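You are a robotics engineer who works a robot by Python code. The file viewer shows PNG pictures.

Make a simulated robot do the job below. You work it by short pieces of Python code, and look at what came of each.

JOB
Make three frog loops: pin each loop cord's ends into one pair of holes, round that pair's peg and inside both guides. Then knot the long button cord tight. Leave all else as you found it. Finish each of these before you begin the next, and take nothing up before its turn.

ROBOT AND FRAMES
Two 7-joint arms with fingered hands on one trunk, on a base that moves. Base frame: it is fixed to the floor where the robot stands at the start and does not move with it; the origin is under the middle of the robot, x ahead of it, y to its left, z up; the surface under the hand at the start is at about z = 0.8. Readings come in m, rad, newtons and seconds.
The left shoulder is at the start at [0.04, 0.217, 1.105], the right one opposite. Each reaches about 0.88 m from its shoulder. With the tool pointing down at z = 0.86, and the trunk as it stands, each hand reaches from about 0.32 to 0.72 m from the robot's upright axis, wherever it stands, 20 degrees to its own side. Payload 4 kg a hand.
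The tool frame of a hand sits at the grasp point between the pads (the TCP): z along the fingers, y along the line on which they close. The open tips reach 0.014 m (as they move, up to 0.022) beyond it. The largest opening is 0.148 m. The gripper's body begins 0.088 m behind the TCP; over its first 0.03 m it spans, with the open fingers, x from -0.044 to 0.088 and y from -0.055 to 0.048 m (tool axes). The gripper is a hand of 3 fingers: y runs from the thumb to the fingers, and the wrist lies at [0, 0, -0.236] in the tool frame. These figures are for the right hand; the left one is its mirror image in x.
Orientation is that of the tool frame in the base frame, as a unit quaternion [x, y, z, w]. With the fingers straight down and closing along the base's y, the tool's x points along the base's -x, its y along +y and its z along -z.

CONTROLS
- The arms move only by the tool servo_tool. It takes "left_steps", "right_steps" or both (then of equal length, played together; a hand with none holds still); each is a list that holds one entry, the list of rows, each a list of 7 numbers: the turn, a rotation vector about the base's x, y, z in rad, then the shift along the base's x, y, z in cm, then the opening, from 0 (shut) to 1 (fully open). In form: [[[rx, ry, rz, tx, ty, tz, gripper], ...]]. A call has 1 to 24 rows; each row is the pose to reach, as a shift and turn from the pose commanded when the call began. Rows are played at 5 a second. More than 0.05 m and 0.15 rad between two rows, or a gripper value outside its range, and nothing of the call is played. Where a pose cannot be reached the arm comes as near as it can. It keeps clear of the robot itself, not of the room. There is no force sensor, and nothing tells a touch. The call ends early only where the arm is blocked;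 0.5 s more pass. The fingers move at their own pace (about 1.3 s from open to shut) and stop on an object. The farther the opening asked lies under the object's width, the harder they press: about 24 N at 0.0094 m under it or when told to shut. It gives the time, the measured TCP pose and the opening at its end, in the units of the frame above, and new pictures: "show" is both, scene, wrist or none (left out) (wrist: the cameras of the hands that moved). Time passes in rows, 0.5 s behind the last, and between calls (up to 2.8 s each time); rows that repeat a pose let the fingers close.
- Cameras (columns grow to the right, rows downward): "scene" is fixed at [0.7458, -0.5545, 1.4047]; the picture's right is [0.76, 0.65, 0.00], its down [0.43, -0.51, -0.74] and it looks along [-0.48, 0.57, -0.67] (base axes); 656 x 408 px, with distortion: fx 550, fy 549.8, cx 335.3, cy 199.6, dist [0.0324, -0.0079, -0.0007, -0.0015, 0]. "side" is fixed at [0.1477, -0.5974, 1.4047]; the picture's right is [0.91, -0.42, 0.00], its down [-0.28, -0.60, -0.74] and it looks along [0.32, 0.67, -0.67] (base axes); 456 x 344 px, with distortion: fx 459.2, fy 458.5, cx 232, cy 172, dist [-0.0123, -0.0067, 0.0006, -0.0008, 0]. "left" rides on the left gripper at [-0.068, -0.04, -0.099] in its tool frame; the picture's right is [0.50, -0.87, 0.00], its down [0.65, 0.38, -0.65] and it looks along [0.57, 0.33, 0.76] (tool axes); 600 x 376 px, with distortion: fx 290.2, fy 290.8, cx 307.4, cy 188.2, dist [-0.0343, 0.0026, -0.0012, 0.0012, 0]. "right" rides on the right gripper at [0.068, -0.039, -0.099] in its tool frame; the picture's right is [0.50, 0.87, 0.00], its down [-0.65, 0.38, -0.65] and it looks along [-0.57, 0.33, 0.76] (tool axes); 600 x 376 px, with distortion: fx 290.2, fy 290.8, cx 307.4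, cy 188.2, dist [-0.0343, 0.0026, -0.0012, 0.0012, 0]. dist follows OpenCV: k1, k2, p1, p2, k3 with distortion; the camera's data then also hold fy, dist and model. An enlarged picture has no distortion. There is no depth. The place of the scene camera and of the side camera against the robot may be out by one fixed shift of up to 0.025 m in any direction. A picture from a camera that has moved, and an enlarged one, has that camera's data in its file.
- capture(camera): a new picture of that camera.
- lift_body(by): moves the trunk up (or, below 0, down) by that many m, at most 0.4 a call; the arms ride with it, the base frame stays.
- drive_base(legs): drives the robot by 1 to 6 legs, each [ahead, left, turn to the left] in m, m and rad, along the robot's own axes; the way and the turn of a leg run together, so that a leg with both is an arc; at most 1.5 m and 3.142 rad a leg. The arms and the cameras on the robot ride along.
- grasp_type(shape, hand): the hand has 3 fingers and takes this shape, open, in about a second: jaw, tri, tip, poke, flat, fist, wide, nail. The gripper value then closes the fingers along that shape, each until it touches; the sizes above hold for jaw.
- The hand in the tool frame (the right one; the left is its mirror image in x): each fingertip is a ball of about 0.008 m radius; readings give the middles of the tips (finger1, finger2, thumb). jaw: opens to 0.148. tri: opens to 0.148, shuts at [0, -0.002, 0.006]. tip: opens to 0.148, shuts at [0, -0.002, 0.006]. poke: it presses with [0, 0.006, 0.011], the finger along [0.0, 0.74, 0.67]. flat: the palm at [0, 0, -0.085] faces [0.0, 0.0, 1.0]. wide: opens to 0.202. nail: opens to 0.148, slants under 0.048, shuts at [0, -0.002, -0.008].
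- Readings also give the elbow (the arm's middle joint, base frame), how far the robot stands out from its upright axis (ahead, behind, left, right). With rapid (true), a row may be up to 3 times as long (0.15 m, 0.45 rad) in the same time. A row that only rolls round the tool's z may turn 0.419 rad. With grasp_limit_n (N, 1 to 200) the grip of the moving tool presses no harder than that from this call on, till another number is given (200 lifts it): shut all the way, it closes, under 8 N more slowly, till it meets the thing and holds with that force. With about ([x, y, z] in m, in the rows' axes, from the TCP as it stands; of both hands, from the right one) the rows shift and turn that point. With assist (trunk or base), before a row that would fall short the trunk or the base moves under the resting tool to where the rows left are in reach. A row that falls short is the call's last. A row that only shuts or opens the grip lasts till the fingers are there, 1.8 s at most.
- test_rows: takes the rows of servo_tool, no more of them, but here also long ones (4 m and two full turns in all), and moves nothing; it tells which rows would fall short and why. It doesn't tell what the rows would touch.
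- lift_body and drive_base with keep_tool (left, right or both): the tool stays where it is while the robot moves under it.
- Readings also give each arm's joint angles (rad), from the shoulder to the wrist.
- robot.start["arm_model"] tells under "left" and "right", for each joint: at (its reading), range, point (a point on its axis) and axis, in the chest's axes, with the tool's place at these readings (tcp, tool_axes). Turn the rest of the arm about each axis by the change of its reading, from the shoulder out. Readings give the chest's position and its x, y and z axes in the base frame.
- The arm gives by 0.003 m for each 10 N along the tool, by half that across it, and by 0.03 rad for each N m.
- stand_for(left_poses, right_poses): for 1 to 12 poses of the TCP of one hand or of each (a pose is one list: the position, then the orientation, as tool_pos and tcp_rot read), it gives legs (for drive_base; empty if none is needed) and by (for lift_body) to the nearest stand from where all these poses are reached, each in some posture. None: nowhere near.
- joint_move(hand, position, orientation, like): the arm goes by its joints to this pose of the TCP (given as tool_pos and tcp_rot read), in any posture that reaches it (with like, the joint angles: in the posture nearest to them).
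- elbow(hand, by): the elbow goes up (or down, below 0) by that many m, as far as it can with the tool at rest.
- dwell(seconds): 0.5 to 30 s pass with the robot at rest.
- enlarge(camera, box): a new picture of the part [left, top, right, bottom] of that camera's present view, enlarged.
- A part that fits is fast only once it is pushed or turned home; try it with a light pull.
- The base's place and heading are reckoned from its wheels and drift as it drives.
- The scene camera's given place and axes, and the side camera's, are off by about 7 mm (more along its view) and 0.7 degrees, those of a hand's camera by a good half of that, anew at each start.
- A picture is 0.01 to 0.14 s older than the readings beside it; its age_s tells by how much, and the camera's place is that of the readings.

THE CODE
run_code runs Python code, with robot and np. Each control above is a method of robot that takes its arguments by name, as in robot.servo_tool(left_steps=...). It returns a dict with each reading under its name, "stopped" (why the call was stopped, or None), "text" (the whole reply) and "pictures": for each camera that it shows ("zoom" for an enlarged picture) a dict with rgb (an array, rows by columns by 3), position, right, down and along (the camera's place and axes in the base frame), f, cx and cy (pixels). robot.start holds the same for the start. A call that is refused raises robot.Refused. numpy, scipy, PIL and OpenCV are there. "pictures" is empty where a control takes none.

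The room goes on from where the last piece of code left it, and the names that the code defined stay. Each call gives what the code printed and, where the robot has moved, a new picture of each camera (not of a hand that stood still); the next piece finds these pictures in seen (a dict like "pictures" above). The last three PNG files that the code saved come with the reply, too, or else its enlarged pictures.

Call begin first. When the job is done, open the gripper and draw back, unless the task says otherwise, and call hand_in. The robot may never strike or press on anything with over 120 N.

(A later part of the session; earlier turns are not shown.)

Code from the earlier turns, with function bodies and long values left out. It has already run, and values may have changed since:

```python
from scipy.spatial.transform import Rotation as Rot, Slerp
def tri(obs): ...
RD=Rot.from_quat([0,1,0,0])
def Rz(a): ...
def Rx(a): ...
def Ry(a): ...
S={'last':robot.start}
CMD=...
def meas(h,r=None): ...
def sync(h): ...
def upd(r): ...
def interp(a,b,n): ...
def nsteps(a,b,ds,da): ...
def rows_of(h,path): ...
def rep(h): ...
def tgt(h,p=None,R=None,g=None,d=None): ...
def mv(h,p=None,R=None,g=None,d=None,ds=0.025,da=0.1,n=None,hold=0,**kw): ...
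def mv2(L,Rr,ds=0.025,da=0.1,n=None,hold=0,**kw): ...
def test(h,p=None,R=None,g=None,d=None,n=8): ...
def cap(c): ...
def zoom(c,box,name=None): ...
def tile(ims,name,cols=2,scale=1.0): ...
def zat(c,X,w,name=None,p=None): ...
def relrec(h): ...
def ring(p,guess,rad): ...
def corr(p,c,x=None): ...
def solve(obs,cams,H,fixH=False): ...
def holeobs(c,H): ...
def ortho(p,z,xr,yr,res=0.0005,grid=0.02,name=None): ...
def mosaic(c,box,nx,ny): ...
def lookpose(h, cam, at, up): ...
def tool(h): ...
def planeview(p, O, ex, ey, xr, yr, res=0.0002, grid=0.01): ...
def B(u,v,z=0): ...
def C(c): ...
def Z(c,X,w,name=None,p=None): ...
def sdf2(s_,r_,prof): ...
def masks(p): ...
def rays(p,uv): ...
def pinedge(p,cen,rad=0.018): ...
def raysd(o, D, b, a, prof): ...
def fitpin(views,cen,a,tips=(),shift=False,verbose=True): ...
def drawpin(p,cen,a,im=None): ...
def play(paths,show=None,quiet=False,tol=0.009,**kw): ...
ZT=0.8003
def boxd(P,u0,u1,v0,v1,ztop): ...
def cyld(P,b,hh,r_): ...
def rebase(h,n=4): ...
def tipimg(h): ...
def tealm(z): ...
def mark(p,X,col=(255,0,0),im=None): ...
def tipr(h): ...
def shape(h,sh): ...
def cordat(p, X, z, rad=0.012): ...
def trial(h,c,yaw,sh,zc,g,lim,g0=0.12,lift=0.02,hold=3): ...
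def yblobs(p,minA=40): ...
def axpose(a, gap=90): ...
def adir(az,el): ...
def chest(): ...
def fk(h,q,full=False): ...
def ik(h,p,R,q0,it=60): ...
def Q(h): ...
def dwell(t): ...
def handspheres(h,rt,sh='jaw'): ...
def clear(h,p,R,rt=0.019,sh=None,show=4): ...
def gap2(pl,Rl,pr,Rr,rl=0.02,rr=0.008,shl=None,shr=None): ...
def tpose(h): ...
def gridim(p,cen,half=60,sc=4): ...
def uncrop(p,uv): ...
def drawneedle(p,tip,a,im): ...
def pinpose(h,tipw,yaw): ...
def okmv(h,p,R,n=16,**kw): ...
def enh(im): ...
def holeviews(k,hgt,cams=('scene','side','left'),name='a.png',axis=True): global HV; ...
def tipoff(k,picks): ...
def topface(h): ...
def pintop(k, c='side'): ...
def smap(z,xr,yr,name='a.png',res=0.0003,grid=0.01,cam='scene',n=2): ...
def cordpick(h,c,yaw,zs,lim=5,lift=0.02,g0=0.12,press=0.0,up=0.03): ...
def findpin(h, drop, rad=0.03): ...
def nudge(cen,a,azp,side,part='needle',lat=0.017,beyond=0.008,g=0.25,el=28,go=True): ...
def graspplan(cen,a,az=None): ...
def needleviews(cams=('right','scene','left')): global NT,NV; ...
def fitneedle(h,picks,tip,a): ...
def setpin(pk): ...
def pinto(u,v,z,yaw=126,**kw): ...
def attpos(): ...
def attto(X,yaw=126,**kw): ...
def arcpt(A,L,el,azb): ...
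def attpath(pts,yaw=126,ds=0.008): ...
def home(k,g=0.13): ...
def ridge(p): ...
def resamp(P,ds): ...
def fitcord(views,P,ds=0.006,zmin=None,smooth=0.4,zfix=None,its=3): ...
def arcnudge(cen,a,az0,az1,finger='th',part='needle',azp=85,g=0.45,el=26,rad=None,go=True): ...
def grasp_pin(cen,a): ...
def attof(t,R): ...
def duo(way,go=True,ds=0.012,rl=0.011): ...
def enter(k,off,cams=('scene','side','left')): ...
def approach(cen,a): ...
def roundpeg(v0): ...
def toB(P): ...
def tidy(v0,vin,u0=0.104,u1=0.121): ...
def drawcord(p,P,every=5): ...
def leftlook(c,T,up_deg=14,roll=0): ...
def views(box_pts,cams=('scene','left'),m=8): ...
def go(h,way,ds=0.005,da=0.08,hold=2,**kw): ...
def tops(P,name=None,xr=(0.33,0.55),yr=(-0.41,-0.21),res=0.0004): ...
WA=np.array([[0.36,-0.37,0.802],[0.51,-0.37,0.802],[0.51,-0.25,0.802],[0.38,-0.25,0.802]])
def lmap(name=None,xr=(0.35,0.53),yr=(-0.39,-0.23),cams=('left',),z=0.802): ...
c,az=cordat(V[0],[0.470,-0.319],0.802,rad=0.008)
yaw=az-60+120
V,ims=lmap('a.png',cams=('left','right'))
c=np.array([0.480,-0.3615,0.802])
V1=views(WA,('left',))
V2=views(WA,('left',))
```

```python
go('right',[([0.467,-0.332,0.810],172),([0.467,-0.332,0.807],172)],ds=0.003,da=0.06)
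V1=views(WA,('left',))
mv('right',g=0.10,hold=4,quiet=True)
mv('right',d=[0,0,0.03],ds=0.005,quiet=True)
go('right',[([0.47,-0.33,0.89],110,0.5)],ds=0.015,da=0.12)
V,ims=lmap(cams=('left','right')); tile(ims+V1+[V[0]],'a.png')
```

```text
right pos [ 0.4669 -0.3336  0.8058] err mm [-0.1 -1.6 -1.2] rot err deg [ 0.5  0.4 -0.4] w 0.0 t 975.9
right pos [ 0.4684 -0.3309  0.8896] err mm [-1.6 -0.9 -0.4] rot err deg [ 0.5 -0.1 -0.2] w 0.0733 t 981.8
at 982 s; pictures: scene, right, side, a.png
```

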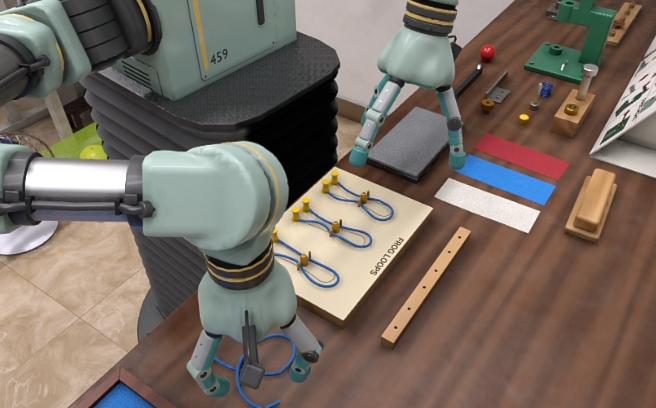

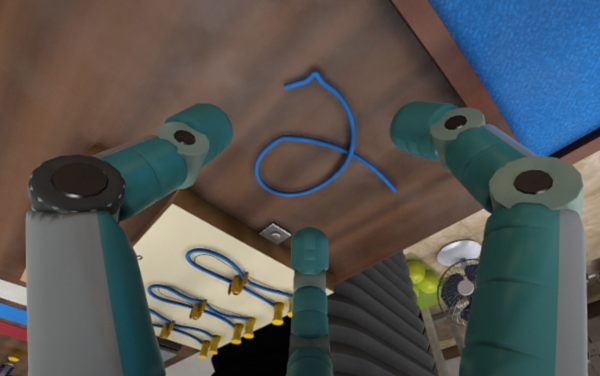

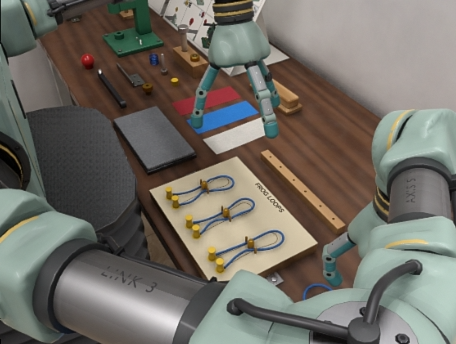

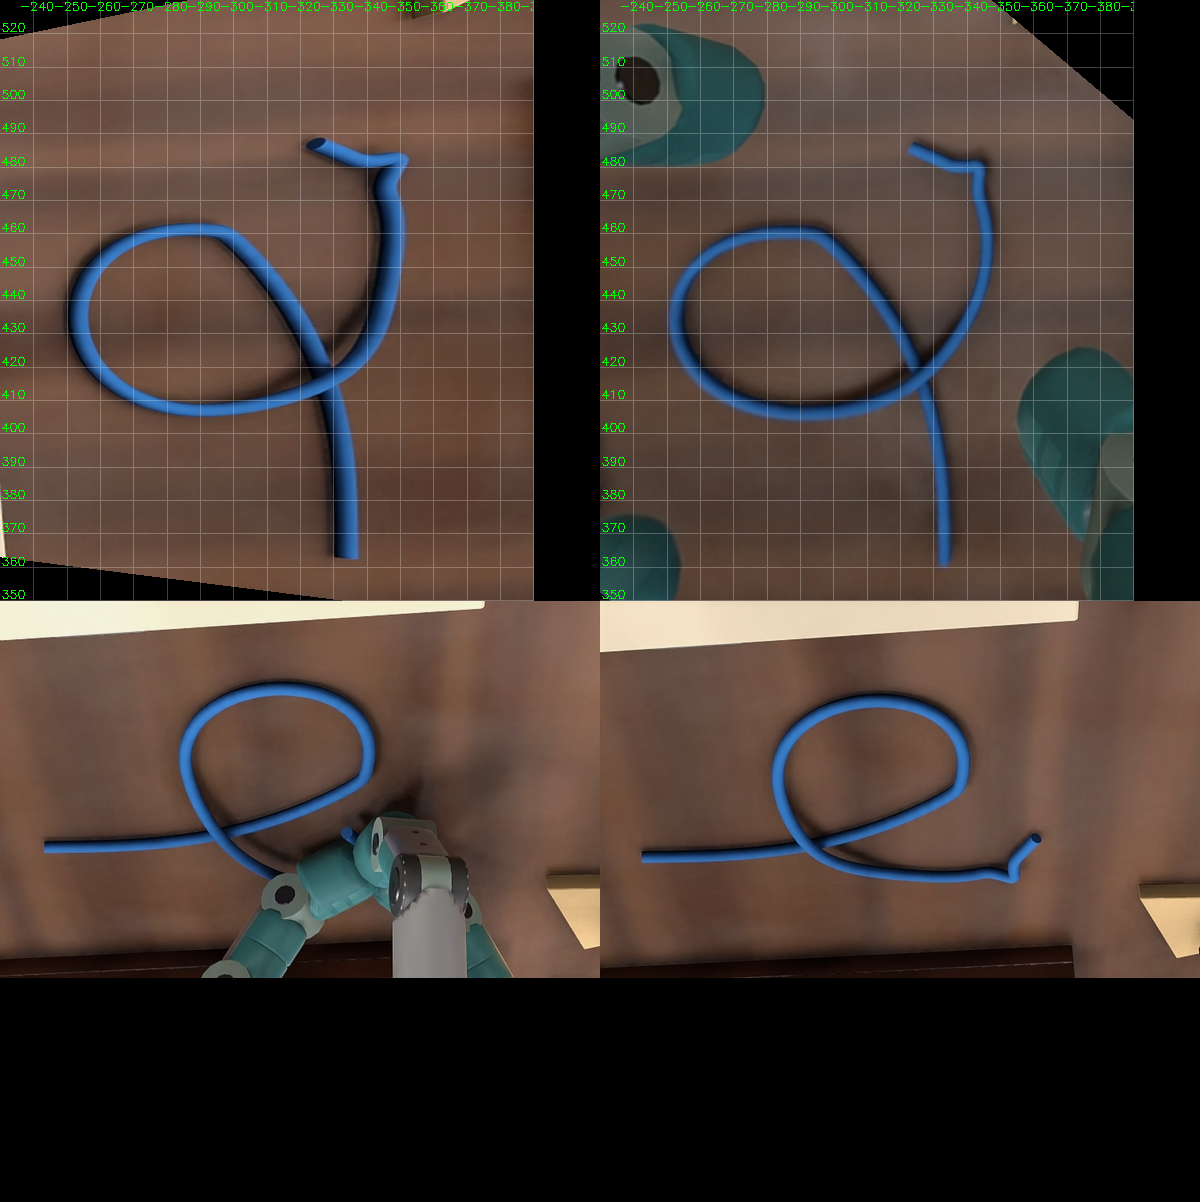

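```python
c=np.array([0.479,-0.3415,0.802])
mv('right',g=0.10,hold=2,quiet=True)
cordpick('right',c,100,ZT,lift=0.012,g0=0.10)
go('right',[([0.468,-0.332,0.814],150),([0.452,-0.330,0.814],200),([0.443,-0.332,0.814],245)],ds=0.003,da=0.07)
V1=views(WA,('left',))+[C('right')]
go('right',[([0.443,-0.332,0.811],245)],ds=0.003,quiet=True)
mv('right',g=0.10,hold=4,quiet=True)
mv('right',d=[0,0,0.03],ds=0.005,quiet=True)
go('right',[([0.45,-0.33,0.88],180,0.3),([0.47,-0.33,0.89],110,0.5)],ds=0.015,da=0.13)
V,ims=lmap(cams=('left','right')); tile(ims,'a.png'); tile(V1+[V[0]],'b.png')
```

```text
[('table', -1.3, 'f1tip'), ('tray8', 9.0, 'f1m'), ('tray7', 10.0, 'f1m'), ('tray9', 18.5, 'f1m')]
offset [ 0.3271 -1.1379 -0.942 ]
z 0.8014 0.8009 [8.6 8.3 7.8] [-5.5 -5.4 -5.5] 0.0
right pos [ 0.4424 -0.3338  0.8133] err mm [-0.6 -1.8 -0.7] rot err deg [ 0.   0.4 -0.2] w 0.0 t 998.6
right pos [ 0.4683 -0.329   0.8884] err mm [-1.7  1.  -1.6] rot err deg [ 0.4 -0.2 -0.5] w 0.0729 t 1007.1
at 1007 s; pictures: scene, side, a.png, b.png
```

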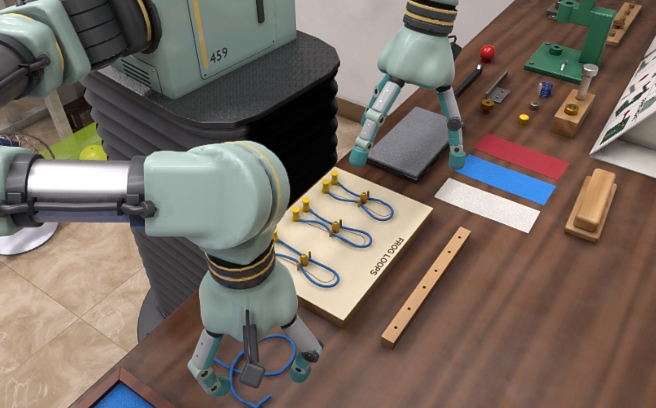

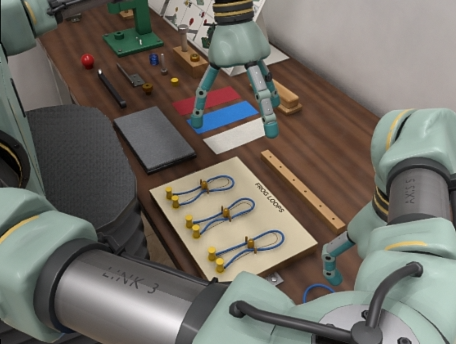

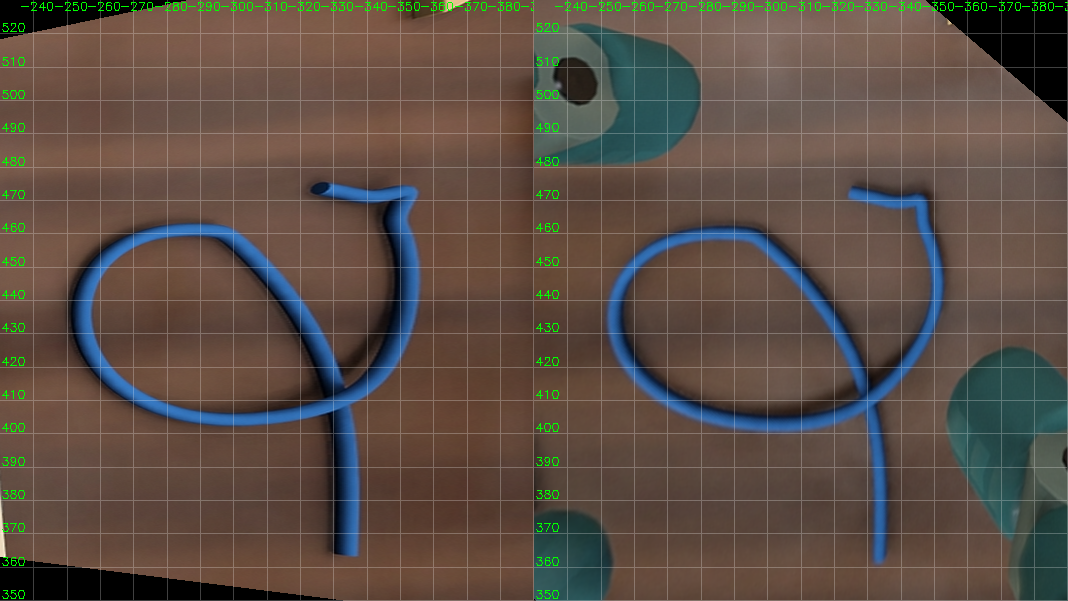

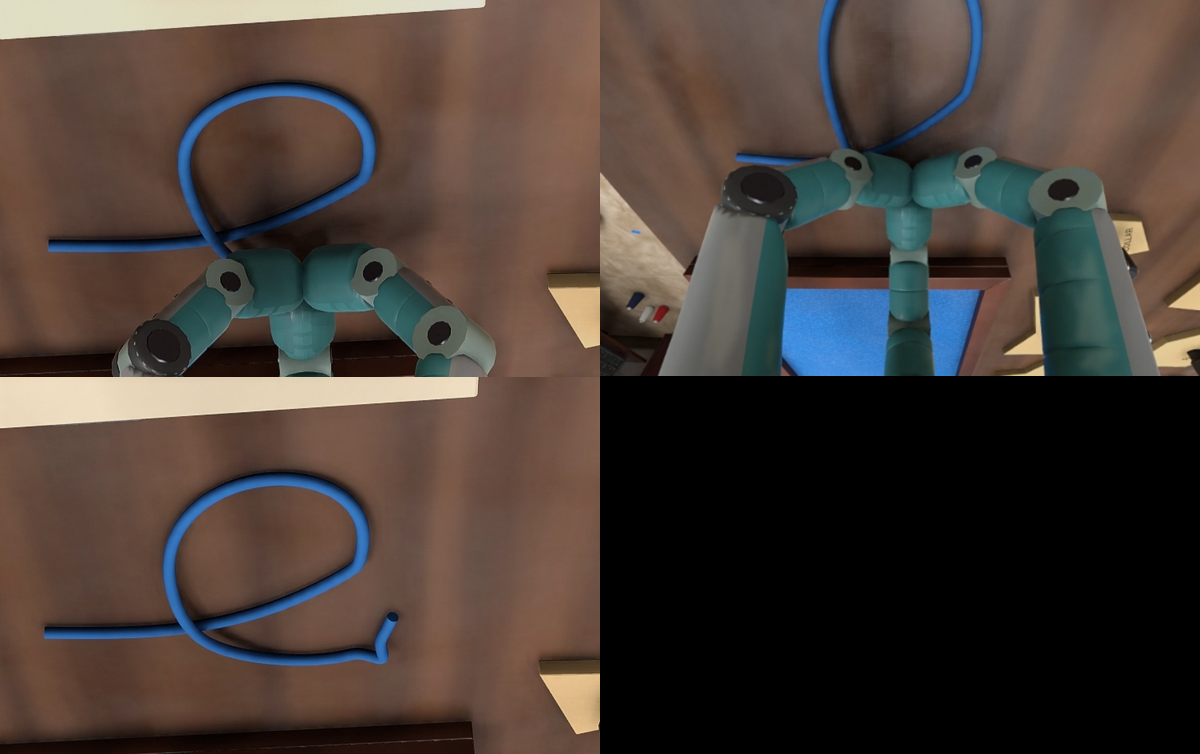

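```python
c,az=cordat(V[1],[0.4595,-0.2965],0.802,rad=0.007); print(c,az)
mv('right',g=0.10,hold=2,quiet=True)
cordpick('right',c,az+60,ZT,lift=0.012,g0=0.10); y0=az+60
go('right',[([0.462,-0.300,0.824],y0),([0.474,-0.318,0.825],y0-20)],ds=0.003,da=0.06)
V1=views(WA,('left',))+[C('right')]
go('right',[([0.479,-0.342,0.825],y0-40)],ds=0.003,da=0.06)
V1+=views(WA,('left',))+[C('right')]; tile(V1,'a.png')
```

```text
[ 0.4586 -0.2961  0.802 ] 66.0310959018381
[('table', -1.3, 'f1tip'), ('tray8', 41.5, 'f1m'), ('tray7', 43.4, 'f1m'), ('tray9', 45.3, 'f1m')]
offset [-1.5889 -0.4396  0.4985]
z 0.801 0.8029 [8.2 6.4 7.5] [-5.6 -6.  -5.9] 0.0
right pos [ 0.4746 -0.3189  0.8251] err mm [ 0.6 -0.9  0.1] rot err deg [ 0.3 -0.1 -0.2] w 0.0 t 1018.8
right pos [ 0.4787 -0.3431  0.8237] err mm [-0.3 -1.1 -1.3] rot err deg [ 0.3 -0.2 -0.2] w 0.0 t 1021.1
at 1021 s; pictures: scene, right, side, a.png
```

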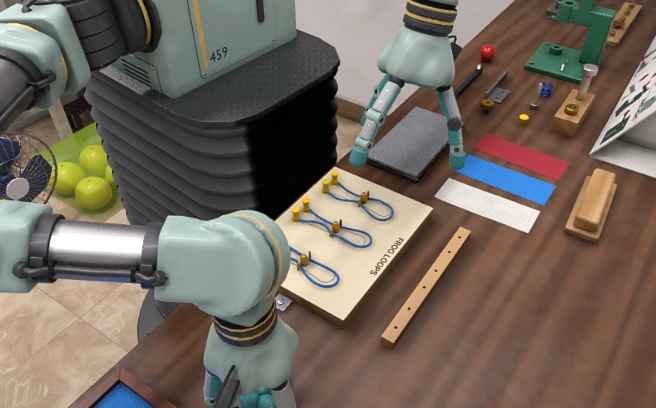

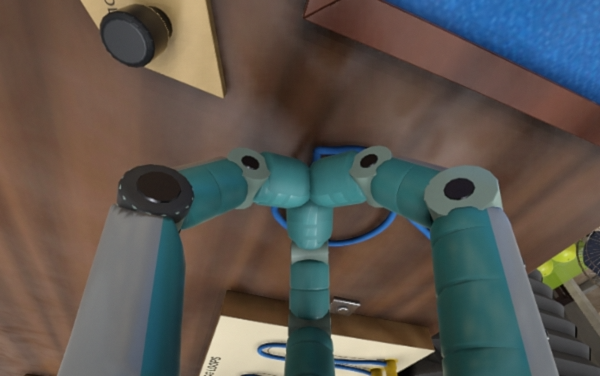

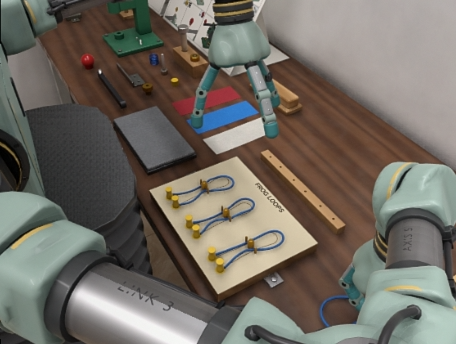

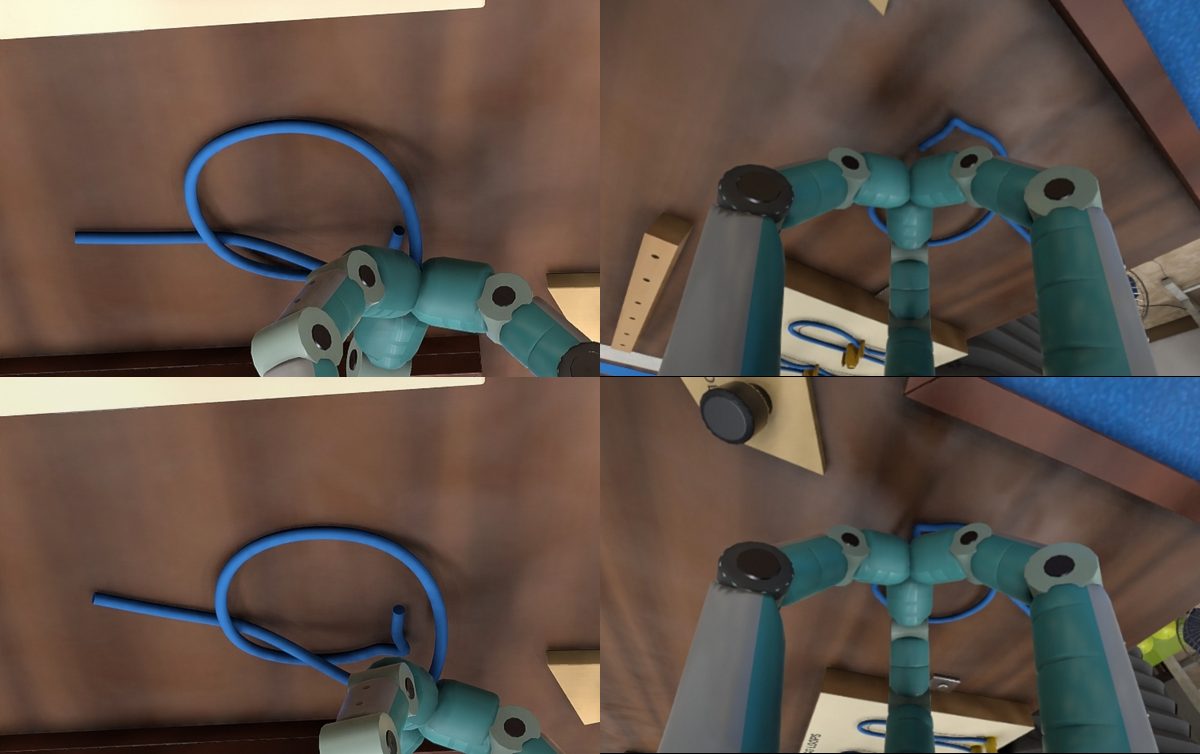

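```python
print(clear('right',np.array([0.478,-0.368,0.812]),Rz(62)*RD,0.015,'nail'))
go('right',[([0.479,-0.360,0.822],70),([0.478,-0.368,0.816],62)],ds=0.003,da=0.06)
V1=views(WA,('left',))+[C('right')]; tile(V1,'a.png')
```

```text
[('tray7', 6.6, 'f1j'), ('table', 9.2, 'f1tip'), ('tray6', 11.3, 'f1m'), ('tray9', 11.8, 'thj')]
right pos [ 0.4775 -0.3683  0.8167] err mm [-0.5 -0.3  0.7] rot err deg [-0.  -0.4 -0.2] w 0.0 t 1023.7
at 1024 s; pictures: scene, right, side, a.png
```

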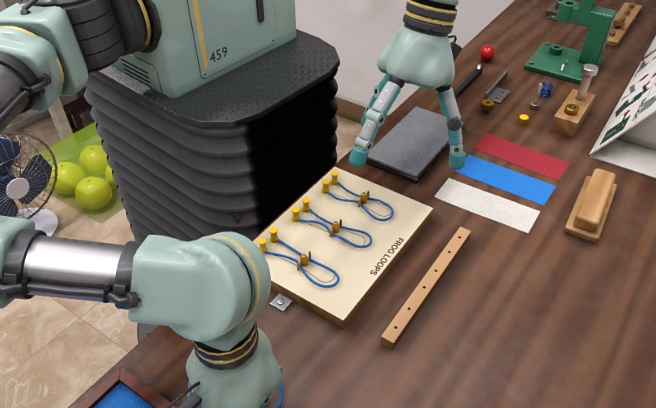

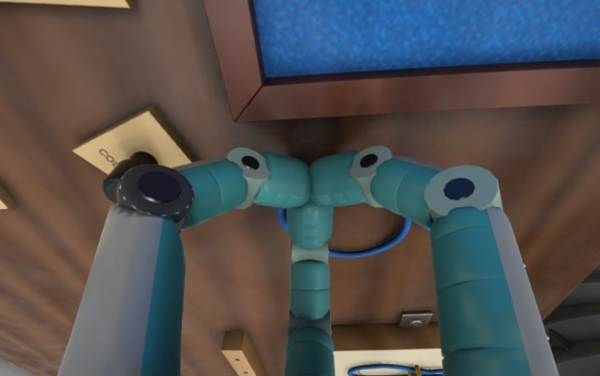

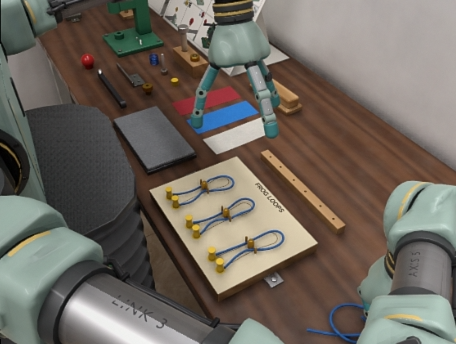

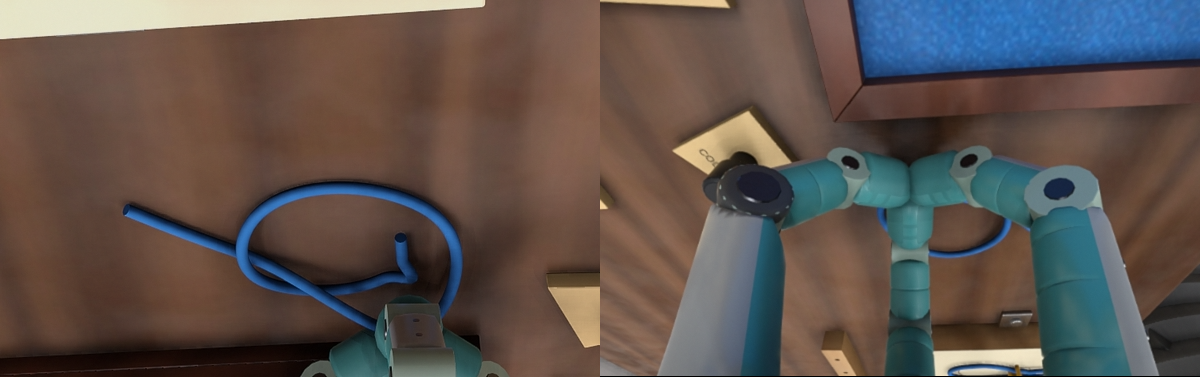

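```python
go('right',[([0.480,-0.369,0.811],60)],ds=0.003,da=0.06,quiet=True)
mv('right',g=0.07,hold=4,quiet=True)
V1=views(WA,('left',))
mv('right',d=[0,0,0.03],ds=0.004,quiet=True)
V1+=views(WA,('left',))
go('right',[([0.475,-0.35,0.87],80,0.2),([0.47,-0.34,0.89],110,0.5)],ds=0.015,da=0.13)
V,ims=lmap(cams=('left','right')); tile(ims,'a.png'); tile(V1,'b.png')
```

```text
right pos [ 0.4703 -0.3414  0.8888] err mm [ 0.3 -1.4 -1.2] rot err deg [ 0.4 -0.3 -0.2] w 0.0729 t 1031.3
at 1031 s; pictures: scene, right, side, a.png, b.png
```

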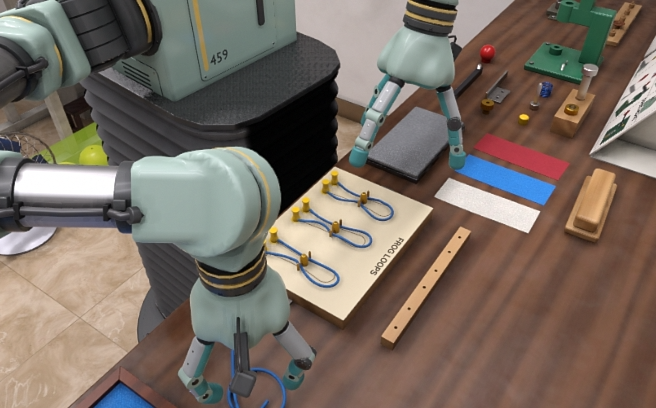

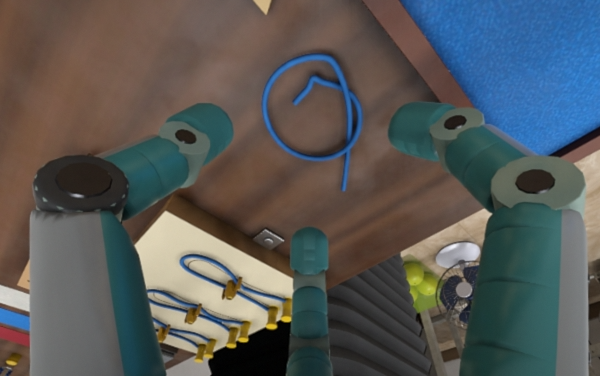

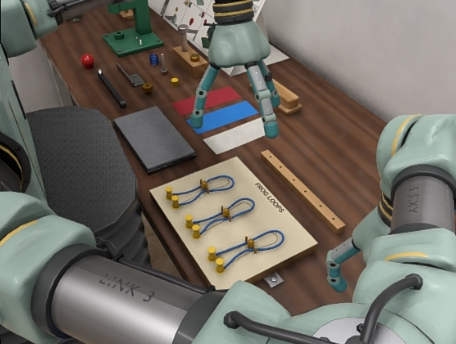

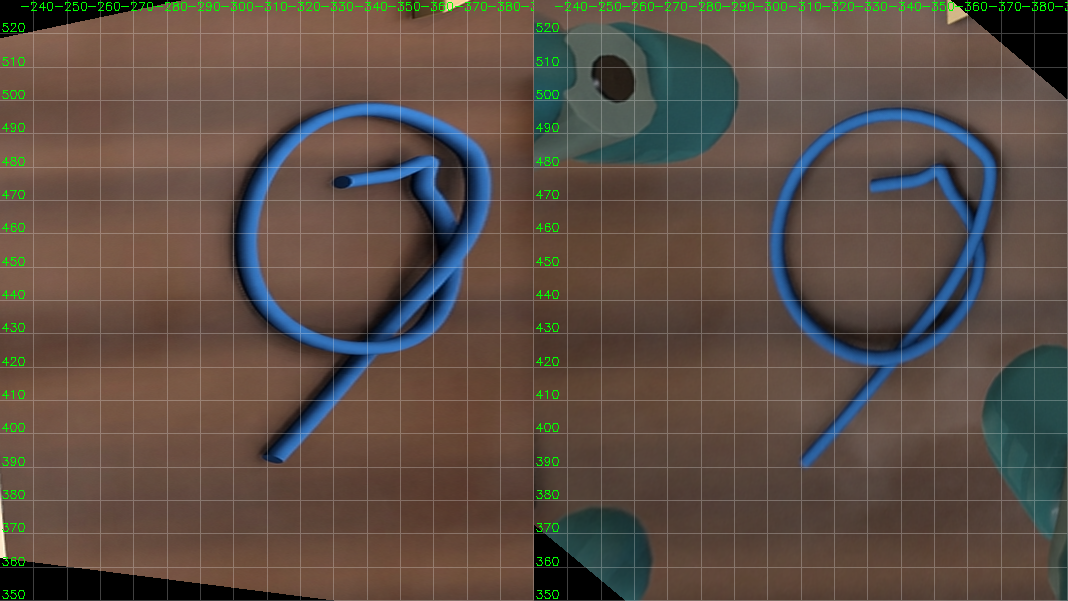

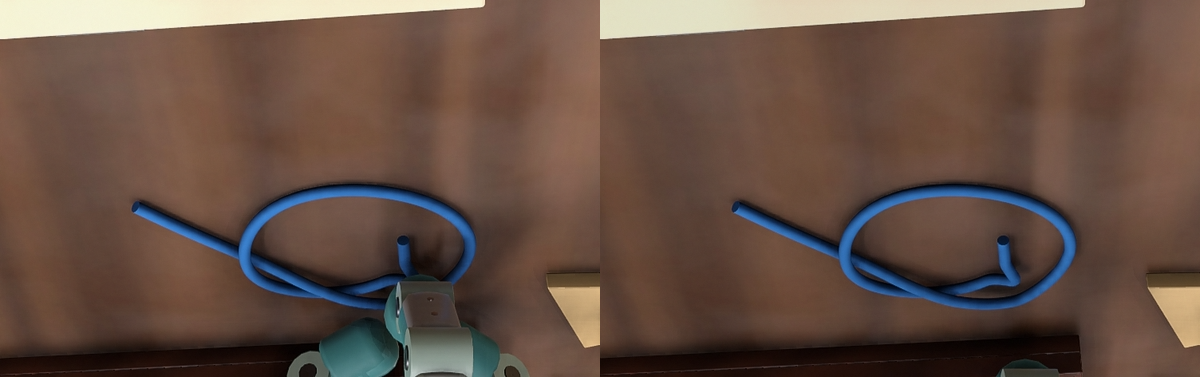

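```python
c,az=cordat(V[1],[0.4755,-0.340],0.8025,rad=0.005); print(c,az)
# fingers at az 188, 68, 308 -> yaw 38 or 158
mv('right',g=0.10,hold=2,quiet=True)
cordpick('right',np.array([0.4752,-0.3405,0.802]),158,ZT,lift=0.012,g0=0.10)
V1=views(WA,('left',))+[C('right')]
mv('right',d=[-0.003,0.004,0.010],ds=0.003,hold=1)
V1+=views(WA,('left',))+[C('right')]; tile(V1,'a.png')
```

```text
[ 0.4756 -0.34    0.8025] 97.7388124981503
[('table', -1.3, 'f1tip'), ('tray9', 15.2, 'f1m'), ('tray8', 26.2, 'f1m'), ('knob', 28.4, 'f1m')]
offset [-1.6829  0.9629 -1.6683]
z 0.8025 0.8016 [7.7 8.  6.3] [-8.  -6.9 -7.9] 0.0001
right pos [ 0.4704 -0.3381  0.8228] err mm [-1.1  0.3 -0.7] rot err deg [ 0.4  0.4 -0.6] w 0.0001 t 1041.3
at 1041 s; pictures: scene, right, side, a.png
```

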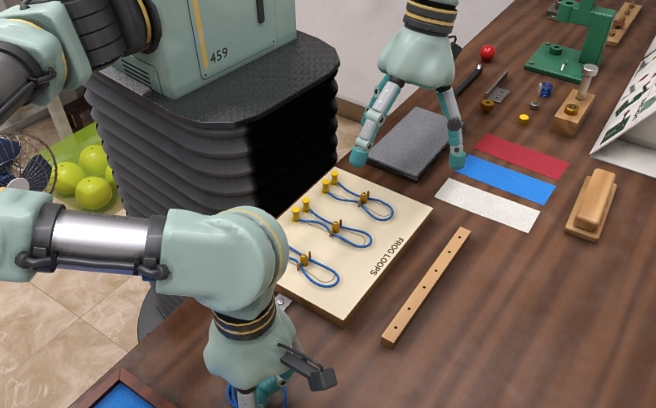

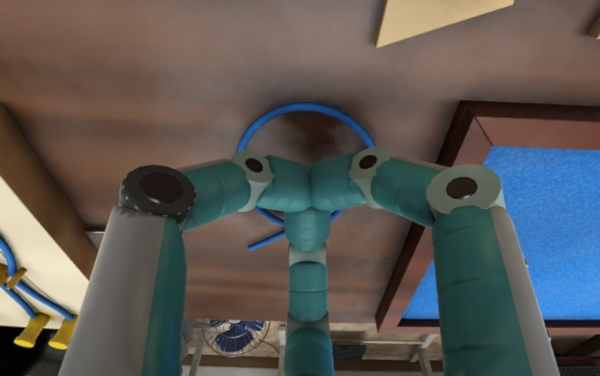

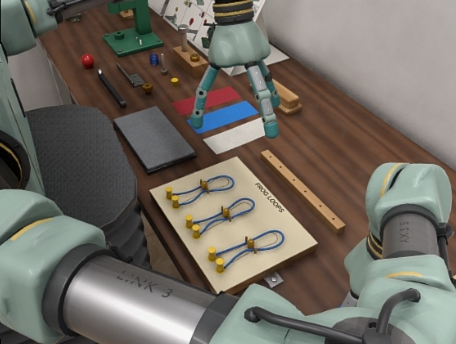

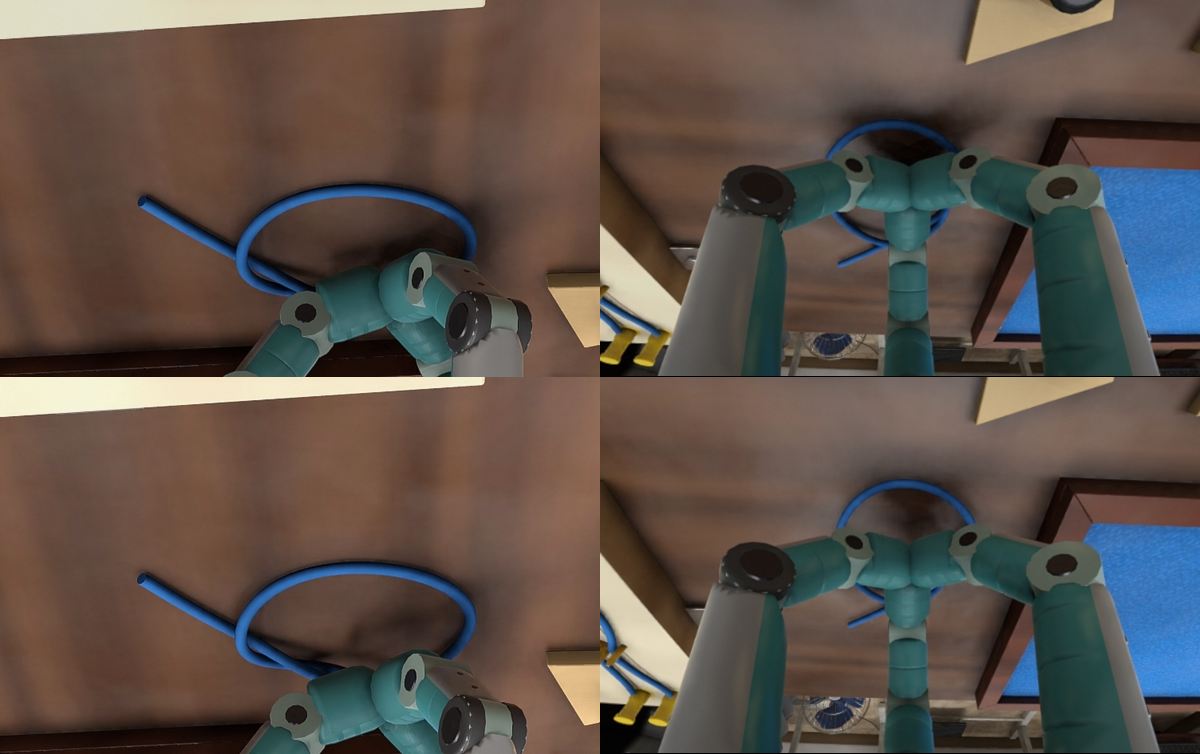

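```python
go('right',[([0.485,-0.328,0.832],135),([0.50,-0.320,0.836],115)],ds=0.003,da=0.06)
WB=np.array([[0.38,-0.37,0.802],[0.53,-0.37,0.802],[0.53,-0.28,0.802],[0.38,-0.28,0.802],[0.5,-0.32,0.84]])
V1=views(WB,('left',))+[C('right')]
go('right',[([0.52,-0.308,0.832],95)],ds=0.003,da=0.06)
V1+=views(WB,('left',))+[C('right')]; tile(V1,'a.png')
```

```text
right pos [ 0.4995 -0.3203  0.8341] err mm [-0.5 -0.3 -1.9] rot err deg [ 0.2  0.1 -0.5] w 0.0001 t 1044.3
right pos [ 0.5206 -0.3103  0.8335] err mm [ 0.6 -2.3  1.5] rot err deg [ 0.3 -0.1 -0.4] w 0.0001 t 1046.4
at 1046 s; pictures: scene, right, side, a.png
```

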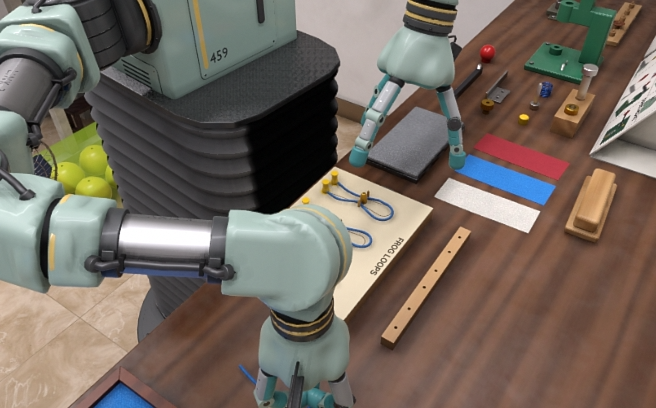

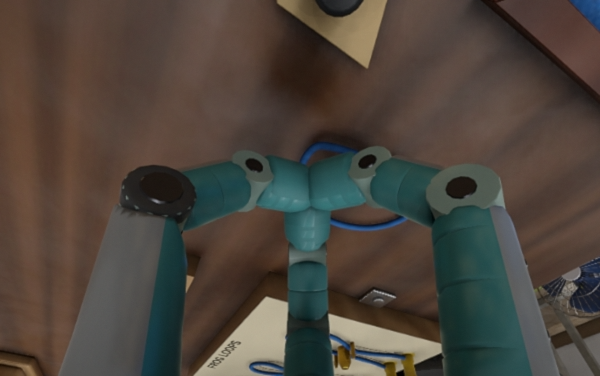

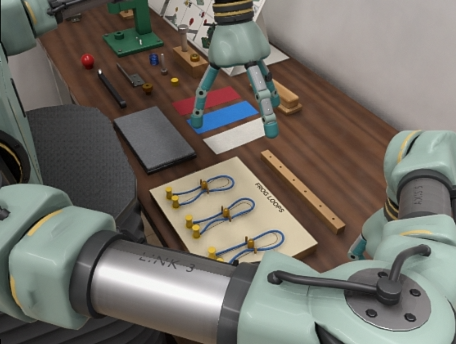

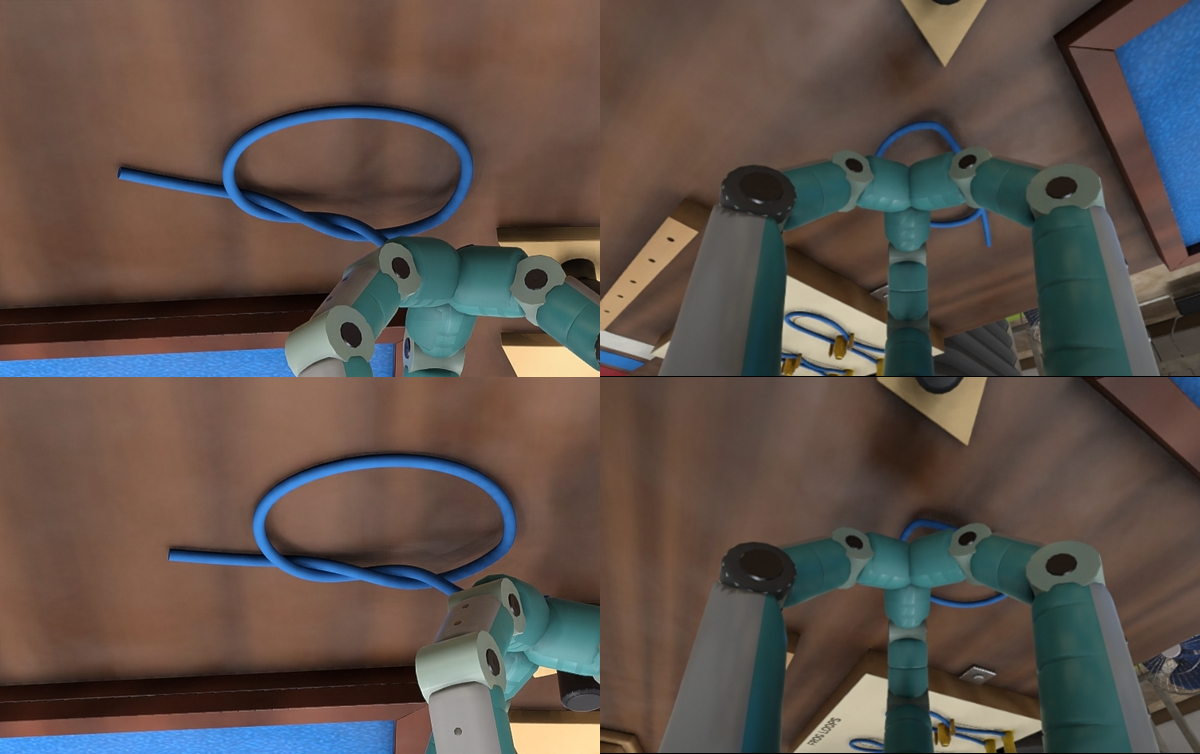

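```python
V,ims=lmap('a.png',xr=(0.38,0.56),cams=('left','scene'))
for p in ([0.43,-0.325,0.802],[0.43,-0.30,0.802],[0.43,-0.27,0.802],[0.47,-0.27,0.802],[0.52,-0.24,0.802],[0.60,-0.10,0.802]):
    for yaw in (120,180):
        t=test('left',p,Rz(yaw)*RD,n=12); print(p,yaw,t.split('\n')[0][:230])
```

```text
[0.43, -0.325, 0.802] 120 left hand would fall short: row 10, 11, 12 (row 10: joint 2 at its end (1 is at the shoulder); short by 0.032 m and 0.035 rad; no clear posture reaches the last pose from here; it does with the base 0.0 m ahead and -0.1 to the lef
[0.43, -0.325, 0.802] 180 left hand would fall short: row 10, 11, 12 (row 10: joint 2 at its end (1 is at the shoulder); short by 0.031 m and 0.087 rad; no clear posture reaches the last pose from here; it does with the base 0.0 m ahead and -0.1 to the lef
[0.43, -0.3, 0.802] 120 left hand would fall short: row 10, 11, 12 (row 10: joint 2 at its end (1 is at the shoulder); short by 0.013 m and 0.017 rad; no clear posture reaches the last pose from here; it does with the base 0.0 m ahead and -0.1 to the lef
[0.43, -0.3, 0.802] 180 left hand would fall short: row 10, 11, 12 (row 10: joint 2 at its end (1 is at the shoulder); short by 0.013 m and 0.035 rad; no clear posture reaches the last pose from here; it does with the base 0.0 m ahead and -0.1 to the lef
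[0.43, -0.27, 0.802] 120 left hand would fall short: row 11, 12 (row 11: joint 2 at its end (1 is at the shoulder); short by 0.015 m and 0.017 rad; no clear posture reaches the last pose from here; it does with the base 0.0 m ahead and -0.1 to the left; i
[0.43, -0.27, 0.802] 180 left hand would fall short: row 11, 12 (row 11: joint 2 at its end (1 is at the shoulder); short by 0.015 m and 0.052 rad; no clear posture reaches the last pose from here; it does with the base 0.0 m ahead and -0.1 to the left; i
[0.47, -0.27, 0.802] 120 left hand would fall short: row 11, 12 (row 11: joint 2 at its end (1 is at the shoulder); short by 0.025 m and 0.035 rad; no clear posture reaches the last pose from here; it does with the base 0.0 m ahead and -0.1 to the left; i
[0.47, -0.27, 0.802] 180 left hand would fall short: row 11, 12 (row 11: joint 2 at its end (1 is at the shoulder); short by 0.024 m and 0.087 rad; no clear posture reaches the last pose from here; it does with the base 0.0 m ahead and -0.1 to the left; i
[0.52, -0.24, 0.802] 120 left hand would fall short: row 11, 12 (row 11: joint 2 at its end (1 is at the shoulder); short by 0.02 m and 0.017 rad; no clear posture reaches the last pose from here; it does with the base 0.0 m ahead and -0.1 to the left; it
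[0.52, -0.24, 0.802] 180 left hand would fall short: row 11, 12 (row 11: joint 2 at its end (1 is at the shoulder); short by 0.018 m and 0.052 rad; no clear posture reaches the last pose from here; it does with the base 0.0 m ahead and -0.1 to the left; i
[0.6, -0.1, 0.802] 120 every row is in reach
[0.6, -0.1, 0.802] 180 every row is in reach
at 1046 s; pictures: scene, side, a.png
```

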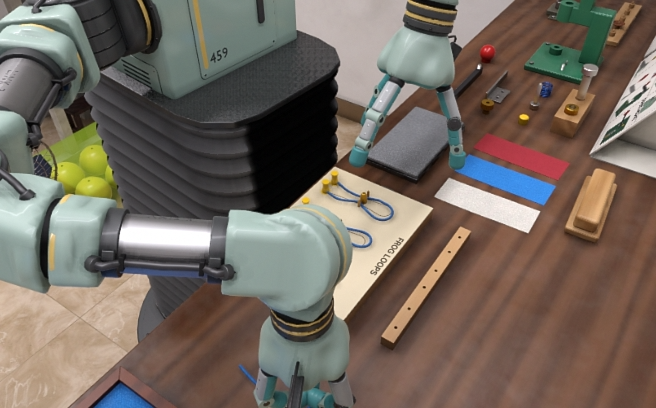

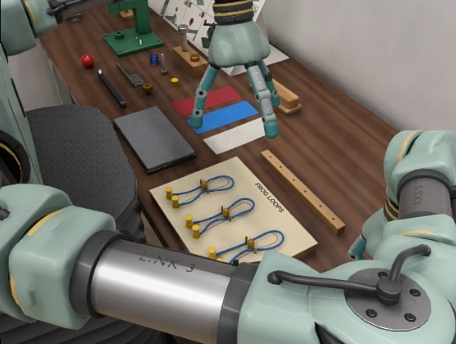

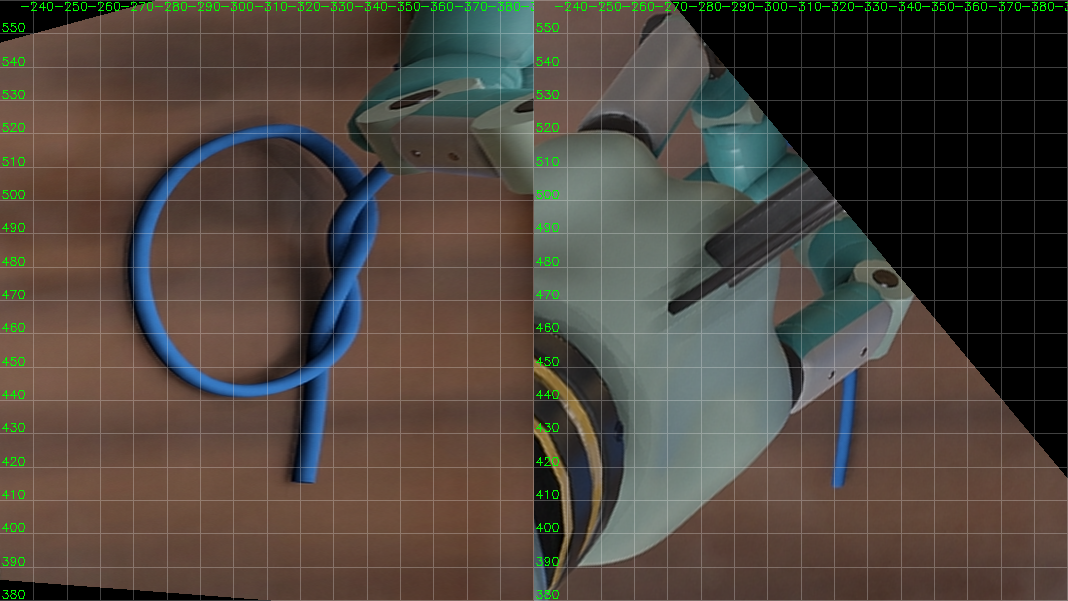

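```python
mv('left',g=0,hold=6,quiet=True); print(S['last']['left_fingertips'])
TL=np.array(S['last']['left_fingertips'])
def leanR(az,lean,yaw):
    # wrist displaced toward azimuth az
    ax=np.array([-np.sin(np.radians(az)),np.cos(np.radians(az)),0])
    return Rot.from_rotvec(ax*np.radians(lean))*Rz(yaw)*RD
def pinpose(X,R,h=0.0036):
    W=R.apply(TL); lo=W[:,2]<W[:,2].min()+0.001; m=W[lo].mean(0)
    return np.array([X[0],X[1],ZT+h+0.0095])-m
X=np.array([0.428,-0.3225])
for az,lean,yaw in ((110,30,140),(110,30,80),(120,30,150),(100,25,130),(120,35,150)):
    R=leanR(az,lean,yaw); p=pinpose(X,R)
    print(az,lean,yaw,p,R.apply([0,0,-1]),clear('left',p,R,0.008,'jaw'),gap2(p,R,*CMD['right'][:2],0.008,0.008),test('left',p,R,n=14).split('\n')[0][:200])
```

```text
[[-0.0057, 0.0031, 0.0066], [0.0045, 0.0033, 0.0073], [-0.0001, -0.0071, 0.0061]]
110 30 140 [ 0.4277 -0.3225  0.8207] [-0.171   0.4698  0.866 ] [('table', 3.6, 'f1tip'), ('peg0', 23.7, 'cam'), ('board', 28.4, 'cam'), ('brk', 43.4, 'cam')] (15.0, 'palm', 'palm') every row is in reach
110 30 80 [ 0.4286 -0.3247  0.8224] [-0.171   0.4698  0.866 ] [('table', 3.3, 'f1tip'), ('brk', 42.8, 'f1m'), ('board', 53.2, 'cam'), ('tray6', 62.1, 'f2tip')] (12.9, 'palm', 'palm') every row is in reach
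120 30 150 [ 0.4277 -0.3225  0.8207] [-0.25   0.433  0.866] [('table', 3.6, 'f1tip'), ('board', 28.5, 'cam'), ('peg0', 31.3, 'cam'), ('brk', 44.1, 'cam')] (22.7, 'palm', 'palm') every row is in reach
100 25 130 [ 0.4278 -0.323   0.8206] [-0.0734  0.4162  0.9063] [('table', 3.7, 'f1tip'), ('peg0', 39.2, 'cam'), ('board', 39.4, 'cam'), ('brk', 55.0, 'cam')] (-0.5, 'palm', 'palm') every row is in reach
120 35 150 [ 0.4274 -0.322   0.8206] [-0.2868  0.4967  0.8192] [('table', 3.5, 'f1tip'), ('board', 17.0, 'cam'), ('peg0', 22.2, 'cam'), ('brk', 33.2, 'cam')] (31.7, 'palm', 'palm') every row is in reach
at 1053 s; pictures: scene, left, side
```

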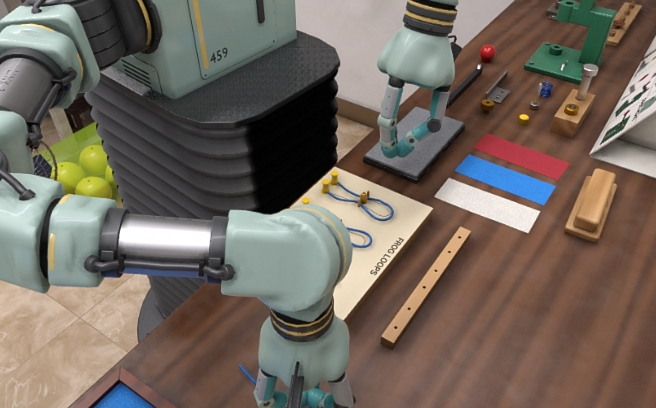

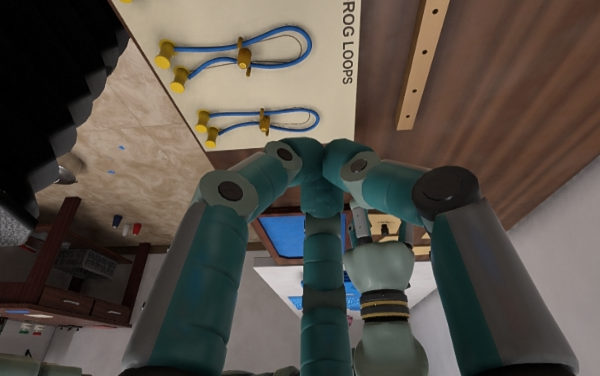

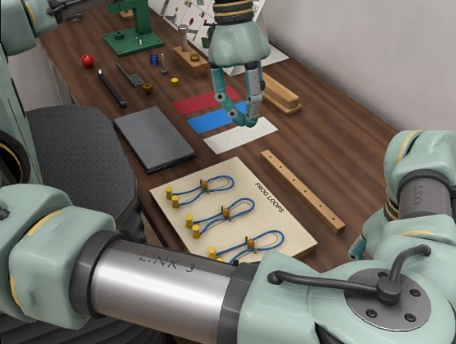

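```python
for az,lean,yaw in ((122,31,92),(122,31,212),(130,30,100),(130,30,220)):
    R=leanR(az,lean,yaw); p=pinpose(X,R)
    print(az,lean,yaw,p,clear('left',p,R,0.008,'jaw'),gap2(p,R,*CMD['right'][:2],0.008,0.008),test('left',p,R,n=14).split('\n')[0][:200])
R=leanR(126,31,96); p=pinpose(X,R); RP,pP=R,p
okmv('left',[0.41,-0.20,0.95],R,quiet=True)
okmv('left',p+[-0.005,0.015,0.05],R,ds=0.012,quiet=True)
okmv('left',p+[0,0,0.008],R,ds=0.008,hold=3)
tile([Z('scene',[0.43,-0.32,0.81],109),Z('left',[0.428,-0.3225,0.802],260),C('left'),Z('side',[0.43,-0.32,0.81],90)],'a.png')
```

```text
122 31 92 [ 0.429  -0.3244  0.8224] [('table', 3.3, 'f1tip'), ('brk', 44.9, 'f1m'), ('board', 50.3, 'cam'), ('tray6', 60.6, 'f2d')] (23.5, 'thm', 'f2m') every row is in reach
122 31 212 [ 0.4296 -0.3249  0.8223] [('table', 3.2, 'thtip'), ('brk', 45.4, 'thm'), ('board', 58.9, 'thp'), ('tray6', 60.0, 'f1d')] (23.0, 'palm', 'palm') left hand would fall short: row 14 (row 14: joint 5, 7 at its end (1 is at the shoulder); short by 0.023 m and 0.122 rad; another posture of the arm reaches the last pose; with assist the robot looks 
130 30 100 [ 0.4294 -0.3244  0.8224] [('table', 3.3, 'f1tip'), ('brk', 49.0, 'f1m'), ('board', 51.7, 'cam'), ('tray6', 59.3, 'f2d')] (23.2, 'thm', 'f2m') every row is in reach
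130 30 220 [ 0.4301 -0.3248  0.8222] [('table', 3.2, 'thtip'), ('brk', 49.4, 'thm'), ('tray6', 58.8, 'f1d'), ('tray5', 60.7, 'f1d')] (23.0, 'f2m', 'f2m') left hand would fall short: row 12, 13, 14 (row 12: joint 5, 7 at its end (1 is at the shoulder); short by 0.006 m and 0.035 rad; another posture of the arm reaches the last pose; with assist the robo
left pos [ 0.4301 -0.326   0.8311] err mm [ 1.  -1.7  0.7] rot err deg [ 0.2 -0.1 -0.2] w 0.0003 t 1059.5
at 1060 s; pictures: scene, left, side, a.png
```

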